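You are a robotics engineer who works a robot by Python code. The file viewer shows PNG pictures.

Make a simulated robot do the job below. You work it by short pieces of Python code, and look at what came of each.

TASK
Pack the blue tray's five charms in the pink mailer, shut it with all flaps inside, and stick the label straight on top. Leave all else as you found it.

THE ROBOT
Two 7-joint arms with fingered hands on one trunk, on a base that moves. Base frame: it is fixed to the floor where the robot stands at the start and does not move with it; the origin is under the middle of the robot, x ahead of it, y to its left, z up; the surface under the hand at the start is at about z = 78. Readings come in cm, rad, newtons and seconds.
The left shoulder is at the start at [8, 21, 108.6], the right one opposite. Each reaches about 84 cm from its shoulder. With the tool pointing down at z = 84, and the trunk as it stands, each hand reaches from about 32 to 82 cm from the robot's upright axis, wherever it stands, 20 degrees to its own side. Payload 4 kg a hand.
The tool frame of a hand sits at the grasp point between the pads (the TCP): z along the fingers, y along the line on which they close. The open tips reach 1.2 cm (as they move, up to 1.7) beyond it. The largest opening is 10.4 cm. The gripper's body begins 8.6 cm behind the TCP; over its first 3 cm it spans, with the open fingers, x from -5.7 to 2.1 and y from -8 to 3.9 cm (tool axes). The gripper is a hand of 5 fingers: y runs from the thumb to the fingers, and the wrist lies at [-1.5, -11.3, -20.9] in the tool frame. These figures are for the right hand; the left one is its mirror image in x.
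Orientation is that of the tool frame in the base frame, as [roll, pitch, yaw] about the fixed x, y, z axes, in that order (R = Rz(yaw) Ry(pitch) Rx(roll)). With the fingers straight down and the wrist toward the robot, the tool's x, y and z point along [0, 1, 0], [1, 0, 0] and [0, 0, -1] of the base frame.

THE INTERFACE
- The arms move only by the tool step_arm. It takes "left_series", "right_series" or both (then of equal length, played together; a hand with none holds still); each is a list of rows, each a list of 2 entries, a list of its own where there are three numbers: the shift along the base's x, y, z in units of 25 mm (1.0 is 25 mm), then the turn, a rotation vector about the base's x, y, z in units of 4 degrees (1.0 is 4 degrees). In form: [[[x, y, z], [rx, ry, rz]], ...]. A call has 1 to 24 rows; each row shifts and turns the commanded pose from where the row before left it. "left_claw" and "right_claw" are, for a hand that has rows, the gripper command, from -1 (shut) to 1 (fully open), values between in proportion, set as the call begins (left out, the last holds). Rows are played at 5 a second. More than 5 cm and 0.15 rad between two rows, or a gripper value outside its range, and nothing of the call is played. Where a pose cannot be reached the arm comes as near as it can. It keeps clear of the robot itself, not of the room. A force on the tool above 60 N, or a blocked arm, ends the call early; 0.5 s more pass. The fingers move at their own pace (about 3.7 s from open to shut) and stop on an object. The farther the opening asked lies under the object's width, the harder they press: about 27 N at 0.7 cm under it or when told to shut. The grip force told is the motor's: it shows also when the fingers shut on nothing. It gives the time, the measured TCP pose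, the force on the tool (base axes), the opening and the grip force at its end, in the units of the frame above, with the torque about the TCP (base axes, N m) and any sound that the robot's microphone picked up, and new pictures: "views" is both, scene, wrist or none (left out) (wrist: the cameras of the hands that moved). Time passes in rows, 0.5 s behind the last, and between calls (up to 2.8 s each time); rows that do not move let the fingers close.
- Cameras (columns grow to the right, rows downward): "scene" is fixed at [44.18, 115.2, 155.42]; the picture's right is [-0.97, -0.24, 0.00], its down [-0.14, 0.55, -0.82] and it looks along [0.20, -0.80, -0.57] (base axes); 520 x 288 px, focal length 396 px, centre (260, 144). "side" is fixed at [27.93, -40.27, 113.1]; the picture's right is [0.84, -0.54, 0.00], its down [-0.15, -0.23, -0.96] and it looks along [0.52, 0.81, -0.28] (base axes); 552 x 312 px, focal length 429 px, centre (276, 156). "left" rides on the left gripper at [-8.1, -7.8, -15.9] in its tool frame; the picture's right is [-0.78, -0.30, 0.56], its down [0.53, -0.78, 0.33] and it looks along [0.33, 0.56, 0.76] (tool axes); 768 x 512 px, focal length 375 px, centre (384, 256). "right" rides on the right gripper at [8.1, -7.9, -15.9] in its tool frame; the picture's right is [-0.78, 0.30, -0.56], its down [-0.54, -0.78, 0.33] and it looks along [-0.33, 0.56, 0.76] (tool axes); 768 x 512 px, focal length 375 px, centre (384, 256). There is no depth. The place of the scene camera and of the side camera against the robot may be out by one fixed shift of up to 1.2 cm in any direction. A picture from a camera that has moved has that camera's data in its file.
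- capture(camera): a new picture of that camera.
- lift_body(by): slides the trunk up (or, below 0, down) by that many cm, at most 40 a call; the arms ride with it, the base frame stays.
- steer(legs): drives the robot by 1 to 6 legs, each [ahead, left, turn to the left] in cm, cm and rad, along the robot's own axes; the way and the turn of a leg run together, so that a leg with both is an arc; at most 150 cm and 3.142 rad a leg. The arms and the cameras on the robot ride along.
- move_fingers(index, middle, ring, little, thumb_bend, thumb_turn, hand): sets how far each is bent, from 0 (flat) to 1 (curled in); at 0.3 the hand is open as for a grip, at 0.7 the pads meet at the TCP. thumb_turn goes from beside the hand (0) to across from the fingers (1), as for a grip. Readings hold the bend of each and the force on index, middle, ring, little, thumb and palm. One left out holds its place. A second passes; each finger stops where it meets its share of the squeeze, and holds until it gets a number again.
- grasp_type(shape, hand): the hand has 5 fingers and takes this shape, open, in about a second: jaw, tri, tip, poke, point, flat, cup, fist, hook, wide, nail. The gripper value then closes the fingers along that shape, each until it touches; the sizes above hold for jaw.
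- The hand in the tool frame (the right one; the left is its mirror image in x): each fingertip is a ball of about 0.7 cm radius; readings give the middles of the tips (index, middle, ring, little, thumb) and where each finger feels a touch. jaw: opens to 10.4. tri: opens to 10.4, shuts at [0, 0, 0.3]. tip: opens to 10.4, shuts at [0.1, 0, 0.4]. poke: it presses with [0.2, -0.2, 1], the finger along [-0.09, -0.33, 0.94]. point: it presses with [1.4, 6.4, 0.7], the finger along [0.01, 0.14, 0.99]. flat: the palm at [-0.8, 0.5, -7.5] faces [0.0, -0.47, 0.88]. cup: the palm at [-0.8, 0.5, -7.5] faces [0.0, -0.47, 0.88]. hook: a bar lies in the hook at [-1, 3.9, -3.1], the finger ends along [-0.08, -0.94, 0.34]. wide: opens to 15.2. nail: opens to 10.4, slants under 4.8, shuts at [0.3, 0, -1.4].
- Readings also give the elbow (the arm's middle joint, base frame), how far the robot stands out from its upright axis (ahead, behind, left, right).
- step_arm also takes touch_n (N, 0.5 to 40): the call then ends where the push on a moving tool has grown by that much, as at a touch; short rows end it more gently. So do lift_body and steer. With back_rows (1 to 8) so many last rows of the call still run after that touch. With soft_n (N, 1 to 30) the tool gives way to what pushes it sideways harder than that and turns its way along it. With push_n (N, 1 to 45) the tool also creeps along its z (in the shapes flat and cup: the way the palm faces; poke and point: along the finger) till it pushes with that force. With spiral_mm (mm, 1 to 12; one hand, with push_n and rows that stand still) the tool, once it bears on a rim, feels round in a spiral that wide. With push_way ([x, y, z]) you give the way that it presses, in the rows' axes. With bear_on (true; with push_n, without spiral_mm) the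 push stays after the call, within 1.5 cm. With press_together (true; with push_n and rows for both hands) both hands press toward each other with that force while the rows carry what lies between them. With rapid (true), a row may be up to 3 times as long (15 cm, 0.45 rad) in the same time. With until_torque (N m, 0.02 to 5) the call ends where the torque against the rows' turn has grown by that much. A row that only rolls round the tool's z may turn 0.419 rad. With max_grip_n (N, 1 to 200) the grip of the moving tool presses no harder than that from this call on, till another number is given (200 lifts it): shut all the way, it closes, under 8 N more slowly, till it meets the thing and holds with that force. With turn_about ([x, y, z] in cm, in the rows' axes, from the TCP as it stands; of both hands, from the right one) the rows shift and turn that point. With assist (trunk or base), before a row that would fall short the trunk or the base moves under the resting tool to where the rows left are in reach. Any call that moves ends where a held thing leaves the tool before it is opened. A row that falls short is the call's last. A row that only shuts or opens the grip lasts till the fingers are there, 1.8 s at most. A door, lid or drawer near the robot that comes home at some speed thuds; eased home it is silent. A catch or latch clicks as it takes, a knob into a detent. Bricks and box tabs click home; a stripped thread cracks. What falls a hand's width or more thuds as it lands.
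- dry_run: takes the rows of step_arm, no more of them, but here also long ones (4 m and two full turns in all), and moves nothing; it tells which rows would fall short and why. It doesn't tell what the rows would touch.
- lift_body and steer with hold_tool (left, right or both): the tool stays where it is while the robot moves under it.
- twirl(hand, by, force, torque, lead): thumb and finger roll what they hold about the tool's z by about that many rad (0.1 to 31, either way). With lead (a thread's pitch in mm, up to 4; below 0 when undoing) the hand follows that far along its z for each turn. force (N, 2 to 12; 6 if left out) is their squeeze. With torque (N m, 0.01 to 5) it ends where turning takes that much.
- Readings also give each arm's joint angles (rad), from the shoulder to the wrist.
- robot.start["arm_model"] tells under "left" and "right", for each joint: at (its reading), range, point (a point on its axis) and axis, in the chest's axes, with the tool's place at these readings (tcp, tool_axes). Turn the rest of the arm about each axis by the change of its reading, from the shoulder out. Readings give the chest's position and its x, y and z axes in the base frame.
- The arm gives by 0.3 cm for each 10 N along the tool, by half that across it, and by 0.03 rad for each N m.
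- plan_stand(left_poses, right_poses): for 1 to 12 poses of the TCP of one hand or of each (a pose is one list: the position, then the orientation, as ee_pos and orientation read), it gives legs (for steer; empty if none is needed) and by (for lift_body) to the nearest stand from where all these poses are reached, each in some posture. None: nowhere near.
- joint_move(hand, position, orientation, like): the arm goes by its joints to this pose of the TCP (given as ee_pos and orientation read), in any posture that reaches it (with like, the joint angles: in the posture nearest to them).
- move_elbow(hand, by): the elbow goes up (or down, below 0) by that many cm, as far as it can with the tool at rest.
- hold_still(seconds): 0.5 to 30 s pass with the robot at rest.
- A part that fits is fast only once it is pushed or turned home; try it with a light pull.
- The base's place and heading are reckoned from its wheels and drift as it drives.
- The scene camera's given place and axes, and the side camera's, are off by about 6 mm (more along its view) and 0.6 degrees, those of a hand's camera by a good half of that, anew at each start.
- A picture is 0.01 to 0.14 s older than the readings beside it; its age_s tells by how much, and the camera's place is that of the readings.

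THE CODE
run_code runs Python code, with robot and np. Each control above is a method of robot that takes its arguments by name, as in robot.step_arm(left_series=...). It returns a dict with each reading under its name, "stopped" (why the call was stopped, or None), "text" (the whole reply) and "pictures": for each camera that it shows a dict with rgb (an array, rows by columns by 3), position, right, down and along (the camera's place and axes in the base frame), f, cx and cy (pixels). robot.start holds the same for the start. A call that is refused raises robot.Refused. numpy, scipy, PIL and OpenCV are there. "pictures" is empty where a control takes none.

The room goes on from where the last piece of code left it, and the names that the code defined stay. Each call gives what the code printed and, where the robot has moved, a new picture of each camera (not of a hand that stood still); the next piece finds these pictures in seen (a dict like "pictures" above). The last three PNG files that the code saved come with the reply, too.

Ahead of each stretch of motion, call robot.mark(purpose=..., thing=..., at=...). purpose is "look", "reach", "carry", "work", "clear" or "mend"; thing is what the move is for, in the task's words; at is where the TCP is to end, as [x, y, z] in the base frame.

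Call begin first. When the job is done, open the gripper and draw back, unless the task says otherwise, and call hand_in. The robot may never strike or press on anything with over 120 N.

Request:
begin()

```text
The code runs in /workdir/runs/start0.
t: 0.0
left_ee_pos: [41.36, 38.43, 93.95]
left_orientation: [-3.14, 0.002, 1.571]
left_wrist_force: [0.3, -0.2, 0.7]
left_moment: [0.0, 0.0, 0.01]
left_finger_gap: 10.39
left_finger_force: 0.0
left_shape: jaw
left_bend: [0.3, 0.3, 0.3, 0.3, 0.3, 0.97]
left_finger forces: [0.0, 0.0, 0.1, 0.0, 0.0, 0.0]
left_fingertips: [[-0.62, 5.81, 0.28], [1.13, 5.83, 0.35], [2.87, 5.94, 0.01], [4.32, 5.63, -1.87], [-0.06, -5.98, 0.22]]
left_joint angles: [1.1, 0.866, -0.456, 1.984, 0.838, -2.014, -0.021]
left_elbow: [17.06, 40.86, 87.71]
right_ee_pos: [53.41, 3.31, 98.31]
right_orientation: [-3.139, 0.002, 1.57]
right_wrist_force: [-0.1, -0.6, -0.4]
right_moment: [0.01, 0.01, -0.04]
right_finger_gap: 10.36
right_finger_force: 0.1
right_shape: jaw
right_bend: [0.3, 0.3, 0.3, 0.3, 0.3, 0.97]
right_finger forces: [0.0, 0.0, 0.1, 0.1, 0.0, 0.0]
right_fingertips: [[0.63, 5.81, 0.37], [-1.0, 5.84, 0.35], [-2.81, 5.94, -0.04], [-4.29, 5.69, -1.83], [-0.01, -6.01, 0.2]]
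right_joint angles: [-0.281, 1.168, -0.459, 1.452, 0.082, -2.011, 0.653]
right_elbow: [34.12, -14.26, 95.21]
trunk travel left (down, up): [-46.1, 37.9]
robot x, y, heading: [-0.02, 0.01, 0.001]
stands out: [61.1, 27.0, 48.1, 28.8]
chest position: [0.33, 0.17, 108.55]
chest axes: [[1.0, 0.0, -0.0025], [0.0, 1.0, -0.0014], [0.0025, 0.0014, 1.0]]
at 0 s; pictures: scene, right, left, side
```

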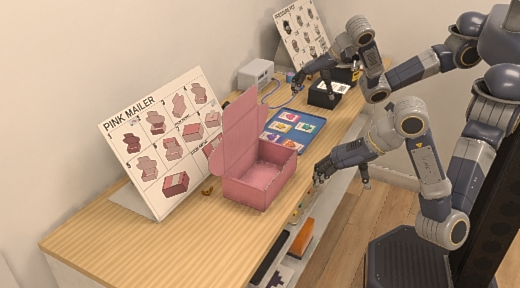

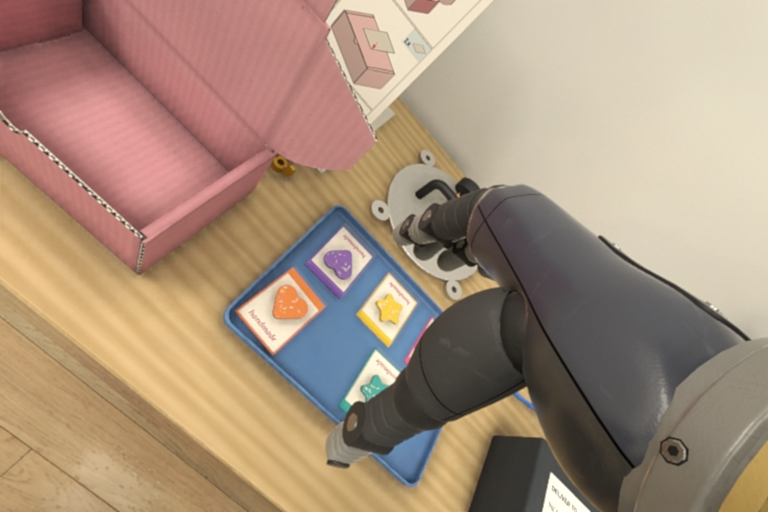

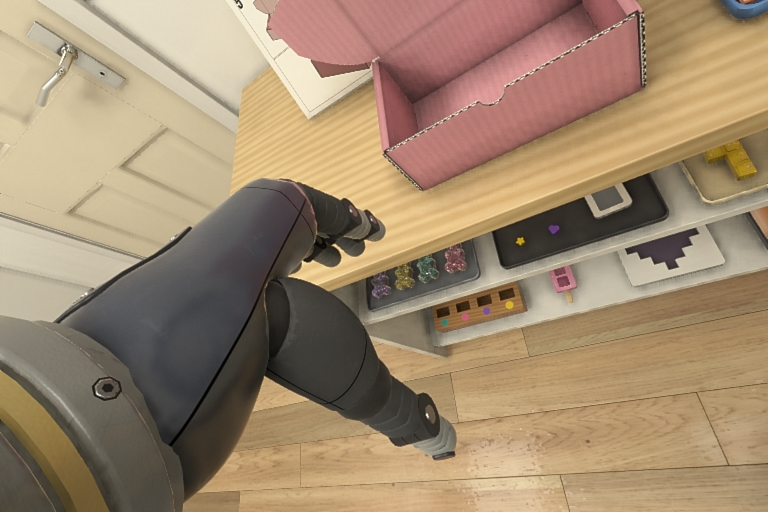

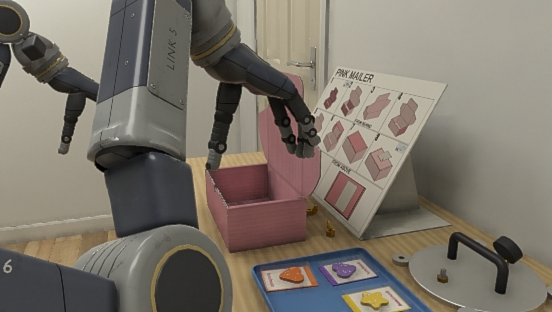

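```python
from PIL import Image
import cv2, json
S=robot.start
print(S.keys())
P0=S['pictures']
for k,v in P0.items():
    print(k,{a:(b if a!='rgb' else b.shape) for a,b in v.items()})
def save(p,name,box=None,s=3):
    im=Image.fromarray(p['rgb'] if isinstance(p,dict) else p)
    if box: im=im.crop(box)
    im=im.resize((int(im.width*s),int(im.height*s)),Image.LANCZOS); im.save(name)
save(P0['scene'],'a.png',(80,0,400,240),4)
save(P0['side'],'b.png',(190,50,552,312),4)
save(P0['right'],'c.png',None,2)
print(S['arm_model'])
```

```text
dict_keys(['stopped', 'text', 't', 'left_ee_pos', 'left_orientation', 'left_wrist_force', 'left_moment', 'left_finger_gap', 'left_finger_force', 'left_shape', 'left_bend', 'left_finger forces', 'left_fingertips', 'left_joint angles', 'left_elbow', 'right_ee_pos', 'right_orientation', 'right_wrist_force', 'right_moment', 'right_finger_gap', 'right_finger_force', 'right_shape', 'right_bend', 'right_finger forces', 'right_fingertips', 'right_joint angles', 'right_elbow', 'trunk travel left (down, up)', 'robot x, y, heading', 'stands out', 'chest position', 'chest axes', 'pictures', 'arm_model'])
scene {'position': array([ 44.18, 115.2 , 155.42]), 'right': array([-0.97  , -0.2433,  0.    ]), 'down': array([-0.1388,  0.5533, -0.8214]), 'along': array([ 0.1998, -0.7967, -0.5704]), 'f': 395.6, 'cx': 260.0, 'cy': 144.0, 'age_s': 0.082, 'rgb': (288, 520, 3)}
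right {'position': array([ 45.79,  11.55, 114.35]), 'right': array([ 0.2977, -0.7756,  0.5566]), 'down': array([-0.7767, -0.5358, -0.3312]), 'along': array([ 0.5551, -0.3337, -0.7619]), 'f': 374.7, 'cx': 384.0, 'cy': 256.0, 'age_s': 0.09, 'rgb': (512, 768, 3)}
left {'position': array([ 33.55,  30.41, 109.8 ]), 'right': array([-0.2959, -0.7762, -0.5567]), 'down': array([-0.7767,  0.5347, -0.3327]), 'along': array([ 0.556 ,  0.334 , -0.7611]), 'f': 374.7, 'cx': 384.0, 'cy': 256.0, 'age_s': 0.084, 'rgb': (512, 768, 3)}
side {'position': array([ 27.93, -40.27, 113.1 ]), 'right': array([ 0.8405, -0.5418,  0.    ]), 'down': array([-0.15  , -0.2327, -0.9609]), 'along': array([ 0.5206,  0.8077, -0.2768]), 'f': 428.6, 'cx': 276.0, 'cy': 156.0, 'age_s': 0.07, 'rgb': (312, 552, 3)}
{'left': {'at': [1.09886, 0.86603, -0.45623, 1.98426, 0.83758, -2.01359, -0.02059], 'range': [[-1.8675, 1.8675], [-1.15192, 2.16421], [-2.56563, 2.56563], [0.03491, 2.56563], [-2.86234, 2.86234], [-2.00713, 2.00713], [-3.00197, 3.00197]], 'point': [[7.71, 20.84, 7.06], [7.72, 20.85, 0.06], [10.86, 26.97, -5.76], [16.85, 40.6, -20.7], [20.11, 39.26, -11.54], [29.49, 39.61, 6.57], [33.73, 39.62, 0.99]], 'axis': [[-0.0025, -0.0014, 1.0], [0.8907, -0.4547, 0.0017], [-0.348, -0.6793, 0.6461], [0.6706, -0.662, -0.3348], [-0.4601, -0.0172, -0.8877], [0.0164, -0.9998, 0.0108], [-0.6049, -0.0013, 0.7963]], 'slides': [False, False, False, False, False, False, False], 'tcp': [40.92, 38.15, -14.31], 'tool_axes': [[0.0, 1.0, 0.0016], [1.0, 0.0, 0.0039], [0.0039, 0.0016, -1.0]]}, 'right': {'at': [-0.28152, 1.16832, -0.4585, 1.45281, 0.08238, -2.01027, 0.65206], 'range': [[-1.8675, 1.8675], [-1.15192, 2.16421], [-2.56563, 2.56563], [0.03491, 2.56563], [-2.86234, 2.86234], [-2.00713, 2.00713], [-3.00197, 3.00197]], 'point':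 [[7.71, -21.16, 7.0], [7.72, -21.15, 0.0], [15.69, -18.84, -3.5], [33.84, -14.5, -13.32], [35.16, -9.63, -4.92], [41.59, 1.56, 10.88], [45.82, 1.57, 5.31]], 'axis': [[0.0025, 0.0014, -1.0], [0.2779, -0.9606, -0.0006], [0.8848, 0.2562, -0.3891], [0.4147, -0.8138, 0.4072], [0.315, 0.5482, 0.7747], [0.4836, -0.7951, 0.366], [0.605, 0.0015, -0.7962]], 'slides': [False, False, False, False, False, False, False], 'tcp': [53.02, 3.09, -9.99], 'tool_axes': [[-0.0005, 1.0, 0.0015], [1.0, 0.0005, 0.004], [0.004, 0.0015, -1.0]]}}
at 0 s; pictures: a.png, b.png, c.png
```

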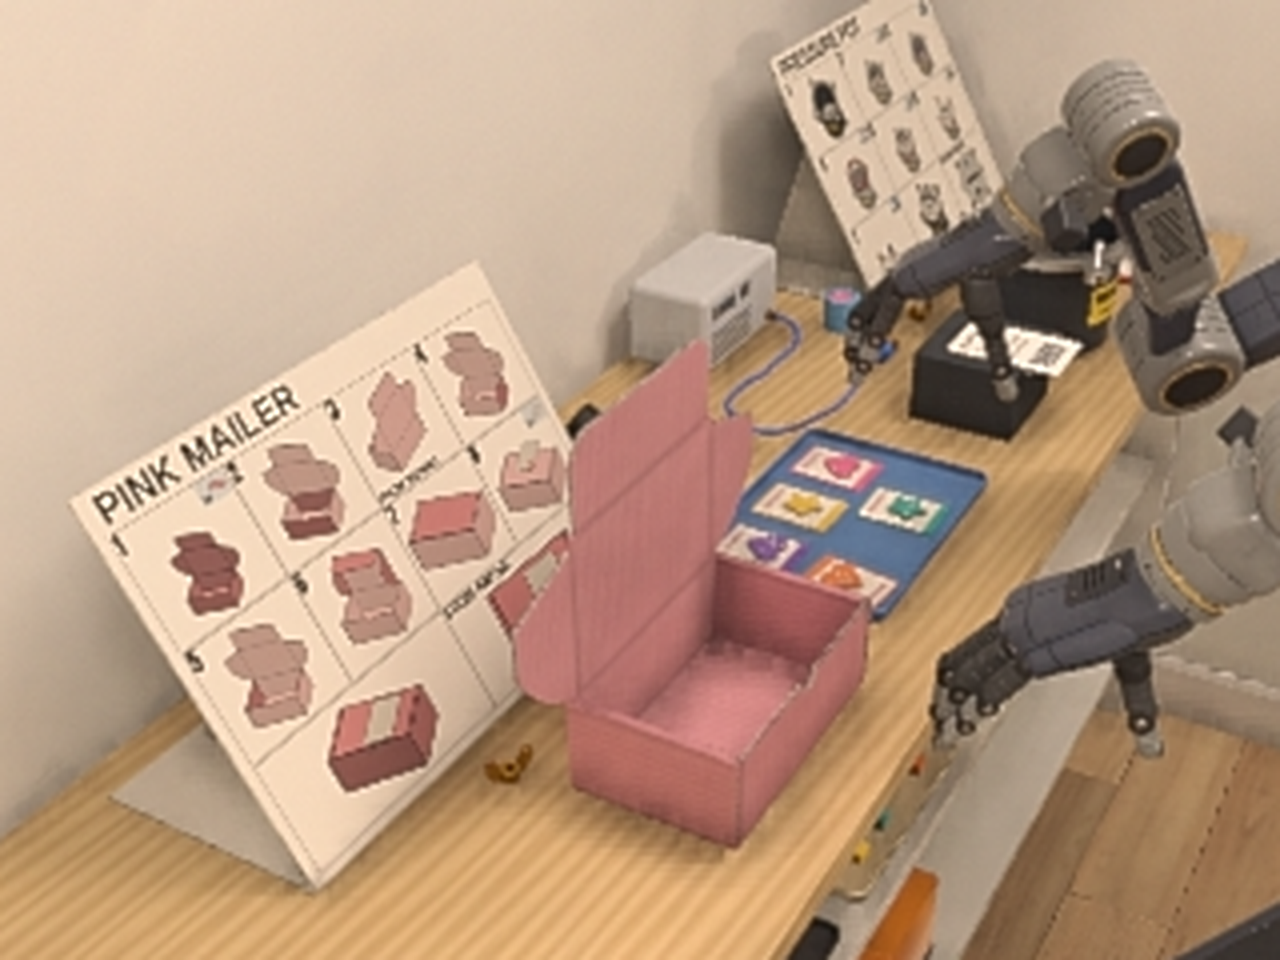

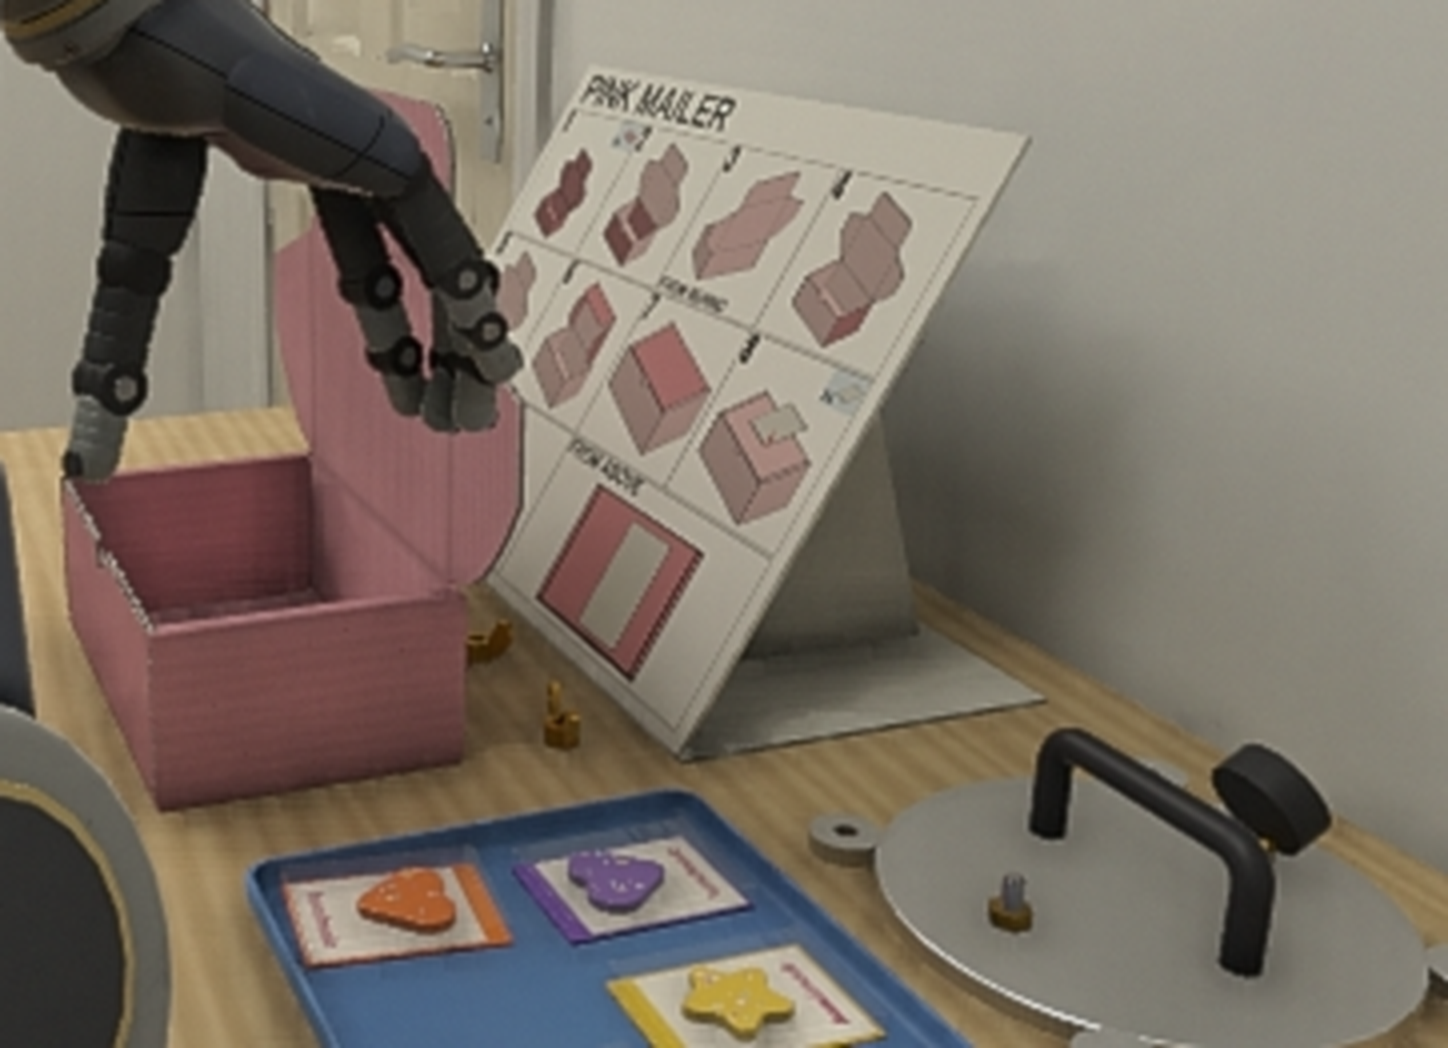

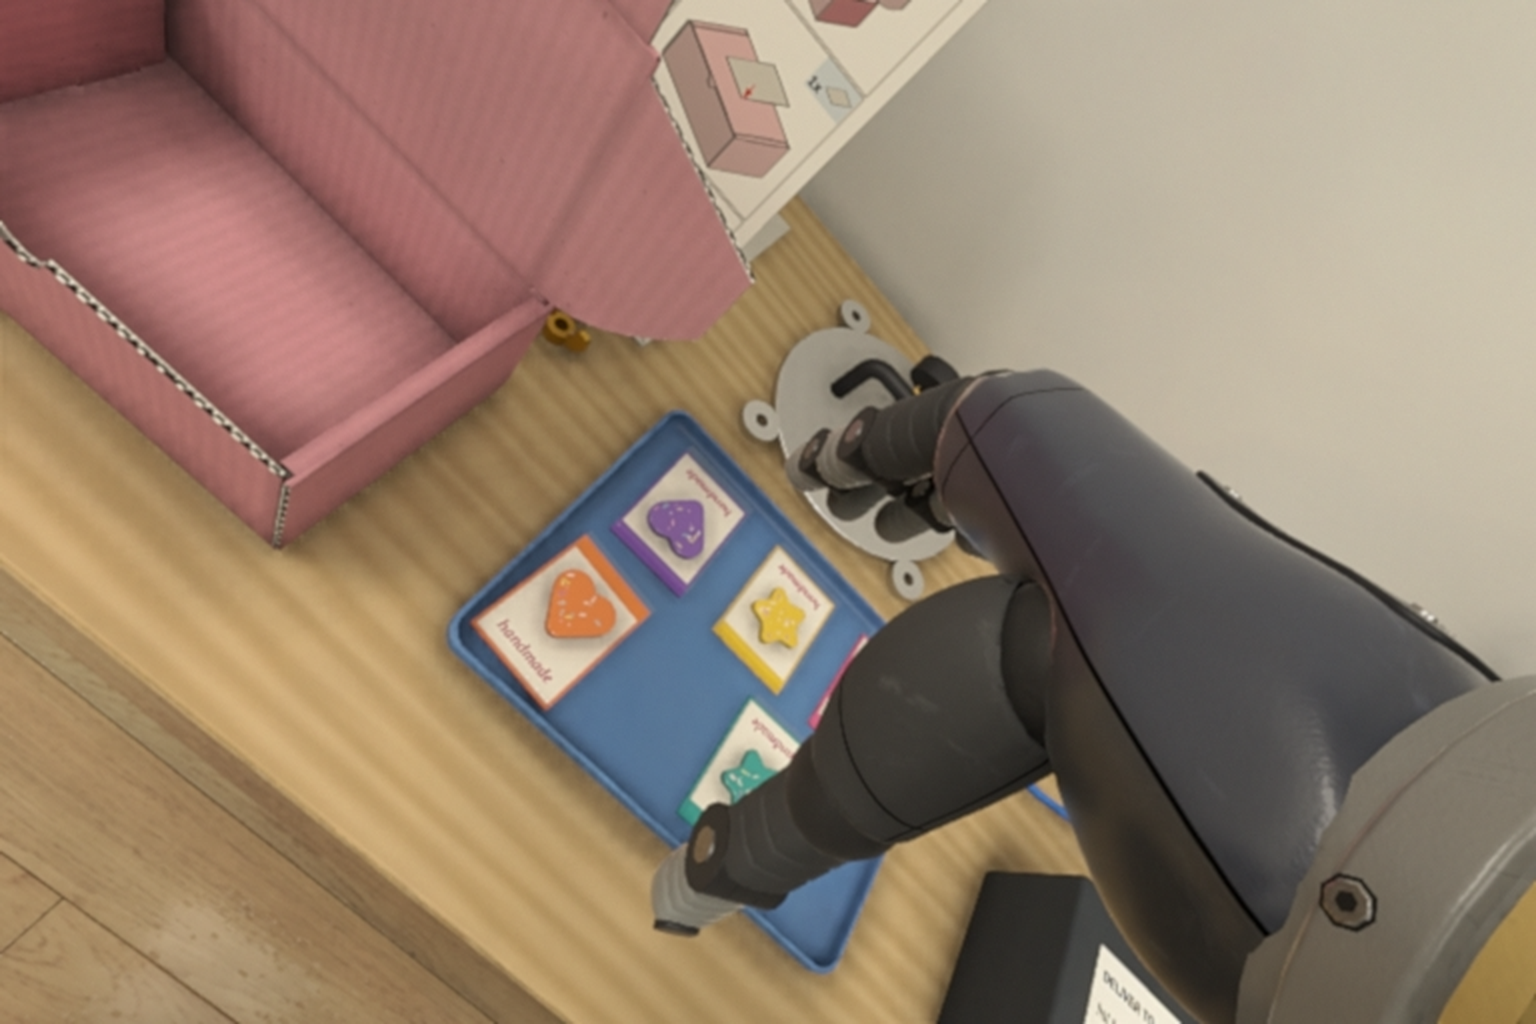

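```python
from scipy.spatial.transform import Rotation as Rot
def cap(cam,n=1):
    ims=[]
    for i in range(n):
        r=robot.capture(camera=cam); p=r['pictures'][cam]; ims.append(p['rgb'].astype(float))
    p=dict(p); p['rgb']=np.clip(np.mean(ims,0)+.5,0,255).astype(np.uint8); p['t']=r.get('t'); return p
def ray(p,u,v):
    d=p['along']+p['right']*(u-p['cx'])/p['f']+p['down']*(v-p['cy'])/p['f']; return np.array(p['position']),d/np.linalg.norm(d)
def onz(p,u,v,z):
    o,d=ray(p,u,v); return o+d*(z-o[2])/d[2]
def proj(p,X):
    d=np.array(X,float)-p['position']; w=d@p['along']; return np.stack([p['cx']+p['f']*(d@p['right'])/w,p['cy']+p['f']*(d@p['down'])/w],-1)
def tri(*obs):
    A=np.zeros((3,3));b=np.zeros(3);rs=[]
    for p,u,v in obs:
        o,d=ray(p,u,v);M=np.eye(3)-np.outer(d,d);A+=M;b+=M@o;rs.append((o,M))
    X=np.linalg.solve(A,b); return X.round(2),[round(float(np.linalg.norm(M@(X-o))),2) for o,M in rs]
from PIL import ImageDraw
def grid(p,name,box,s,step=10,pts=None):
    im=Image.fromarray(p['rgb']).crop(box); im=im.resize((int(im.width*s),int(im.height*s)),Image.BICUBIC)
    d=ImageDraw.Draw(im)
    for u in range((box[0]//step+1)*step,box[2],step):
        d.line([((u-box[0])*s,0),((u-box[0])*s,8)],fill=(0,0,255)); d.text(((u-box[0])*s-8,10),str(u),fill=(0,0,255))
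        for v in range((box[1]//step+1)*step,box[3],step):
            x,y=(u-box[0])*s,(v-box[1])*s; d.ellipse([x-1,y-1,x+1,y+1],fill=(0,255,255))
    for v in range((box[1]//step+1)*step,box[3],step):
        d.text((2,(v-box[1])*s-5),str(v),fill=(0,0,255))
    if pts is not None:
        for L in pts:
            uv=(proj(p,np.array(L,float).reshape(-1,3))-np.array(box[:2]))*s
            if len(uv)==1: x,y=uv[0]; d.ellipse([x-3,y-3,x+3,y+3],outline=(0,255,0))
            else: d.line([tuple(a) for a in uv],fill=(0,255,0))
    im.save(name)
A={c:cap(c,4) for c in ['scene','side','left','right']}
print([A[c]['t'] for c in A])
grid(A['right'],'a.png',(215,190,455,490),5)
grid(A['left'],'b.png',(230,0,680,220),3.4,20)
grid(A['side'],'c.png',(195,160,425,312),6.5)
```

```text
[None, None, None, None]
at 0 s; pictures: a.png, b.png, c.png
```

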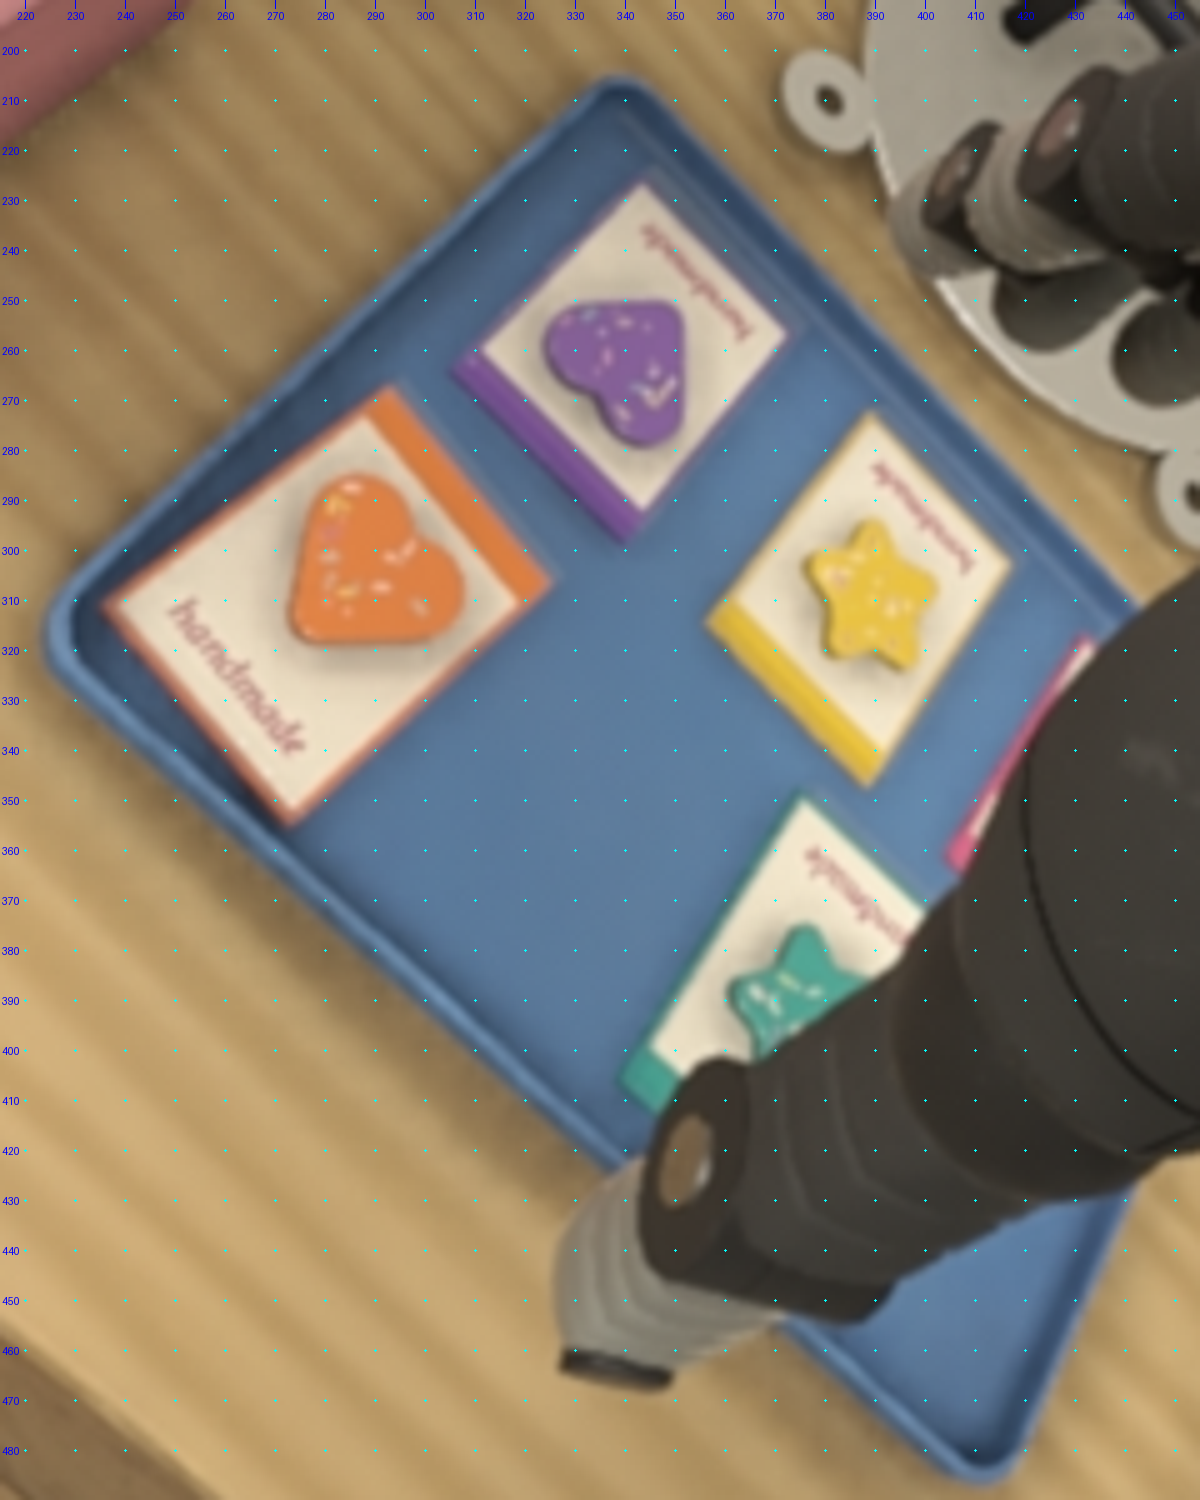

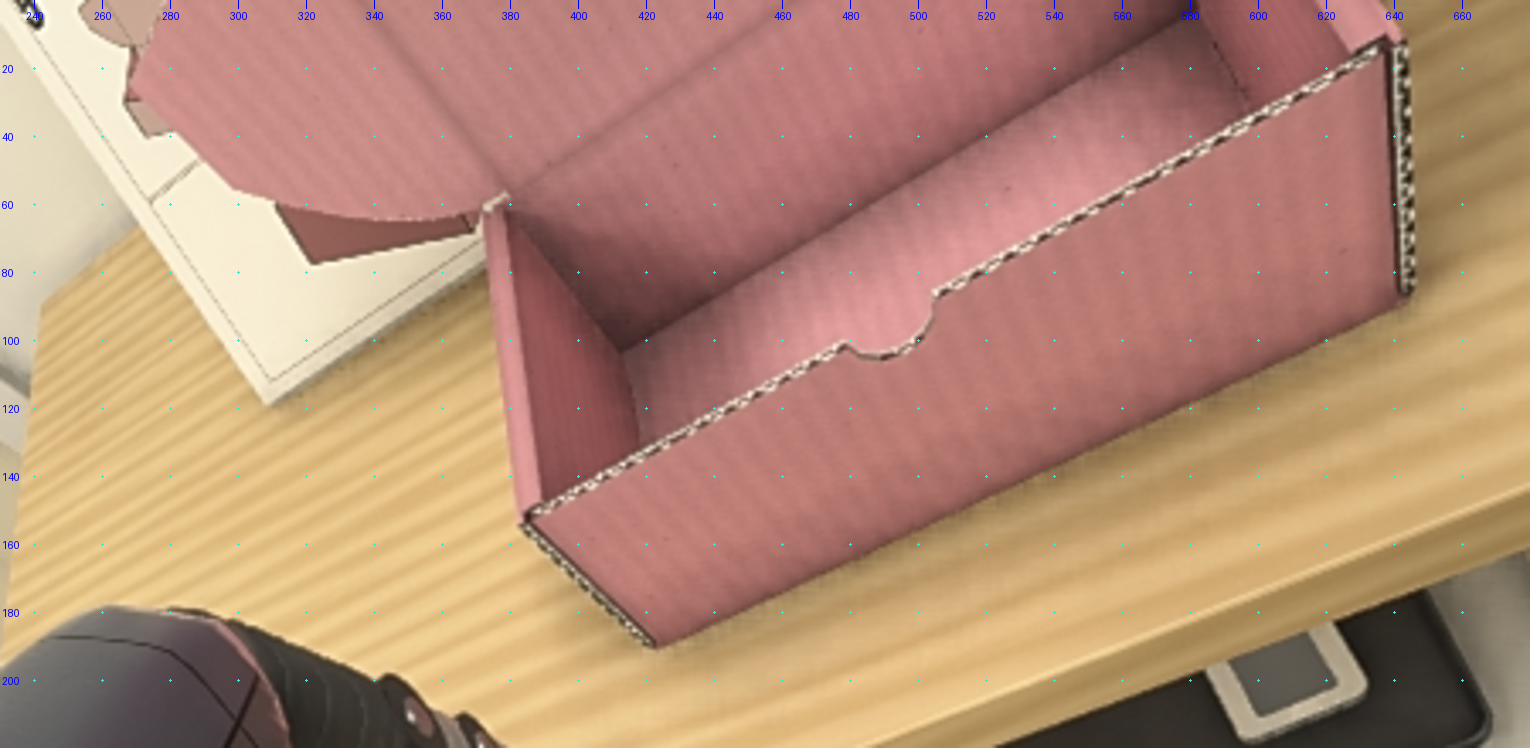

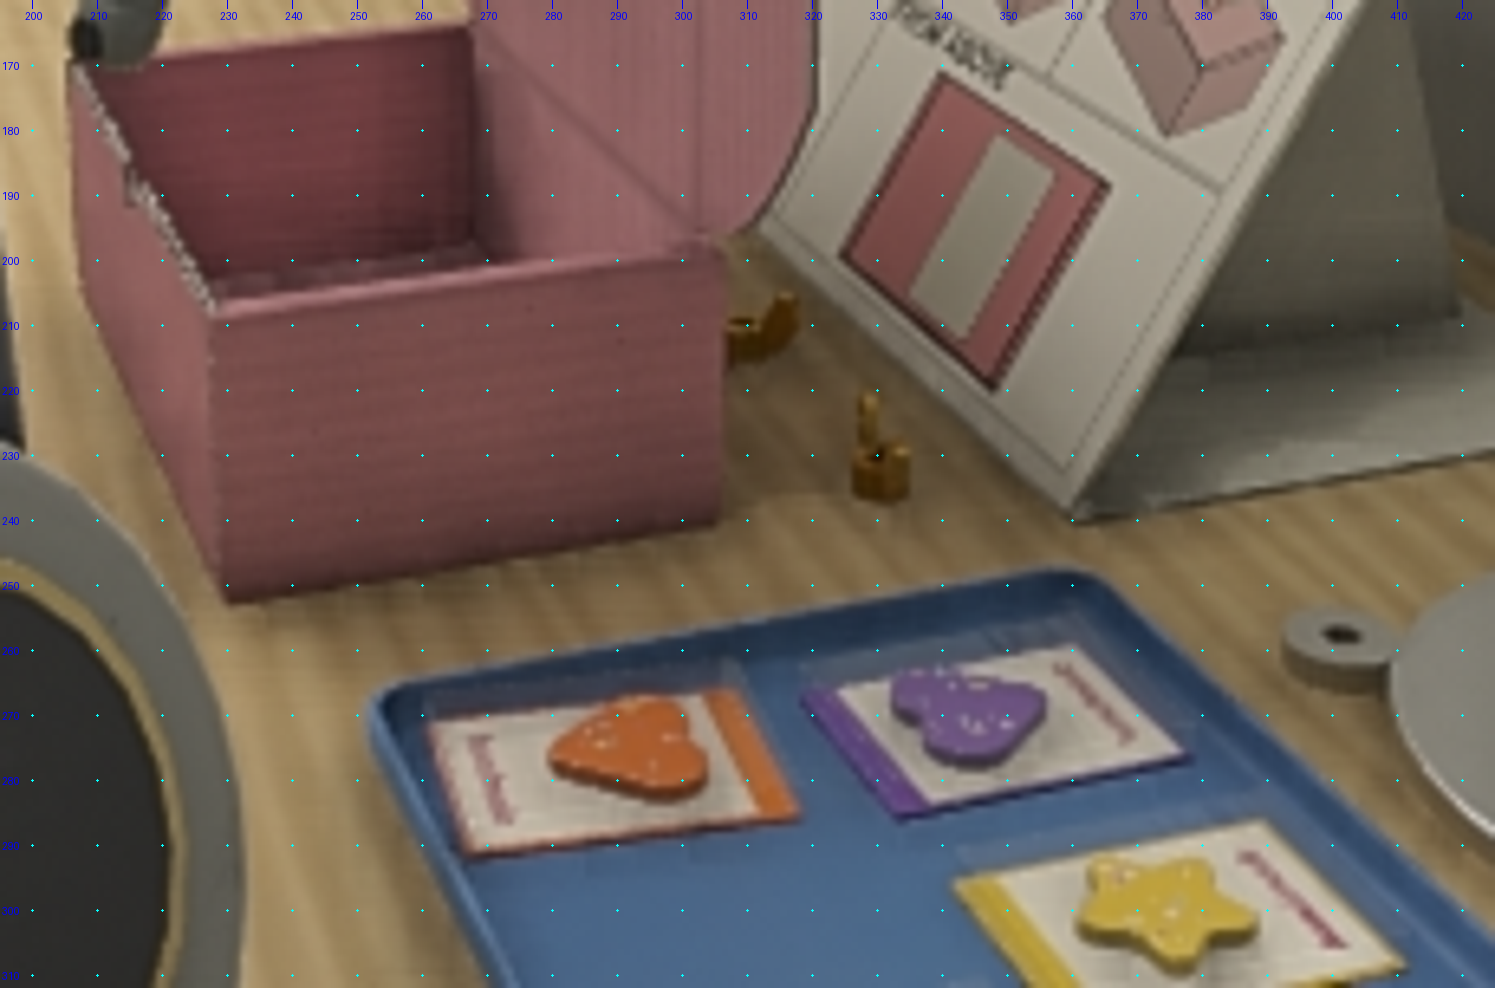

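```python
grid(A['scene'],'a.png',(200,75,360,220),9)
grid(A['right'],'b.png',(0,0,420,290),3.6,20)
grid(A['side'],'c.png',(240,55,450,245),7)
```

```text
at 0 s; pictures: a.png, b.png, c.png
```

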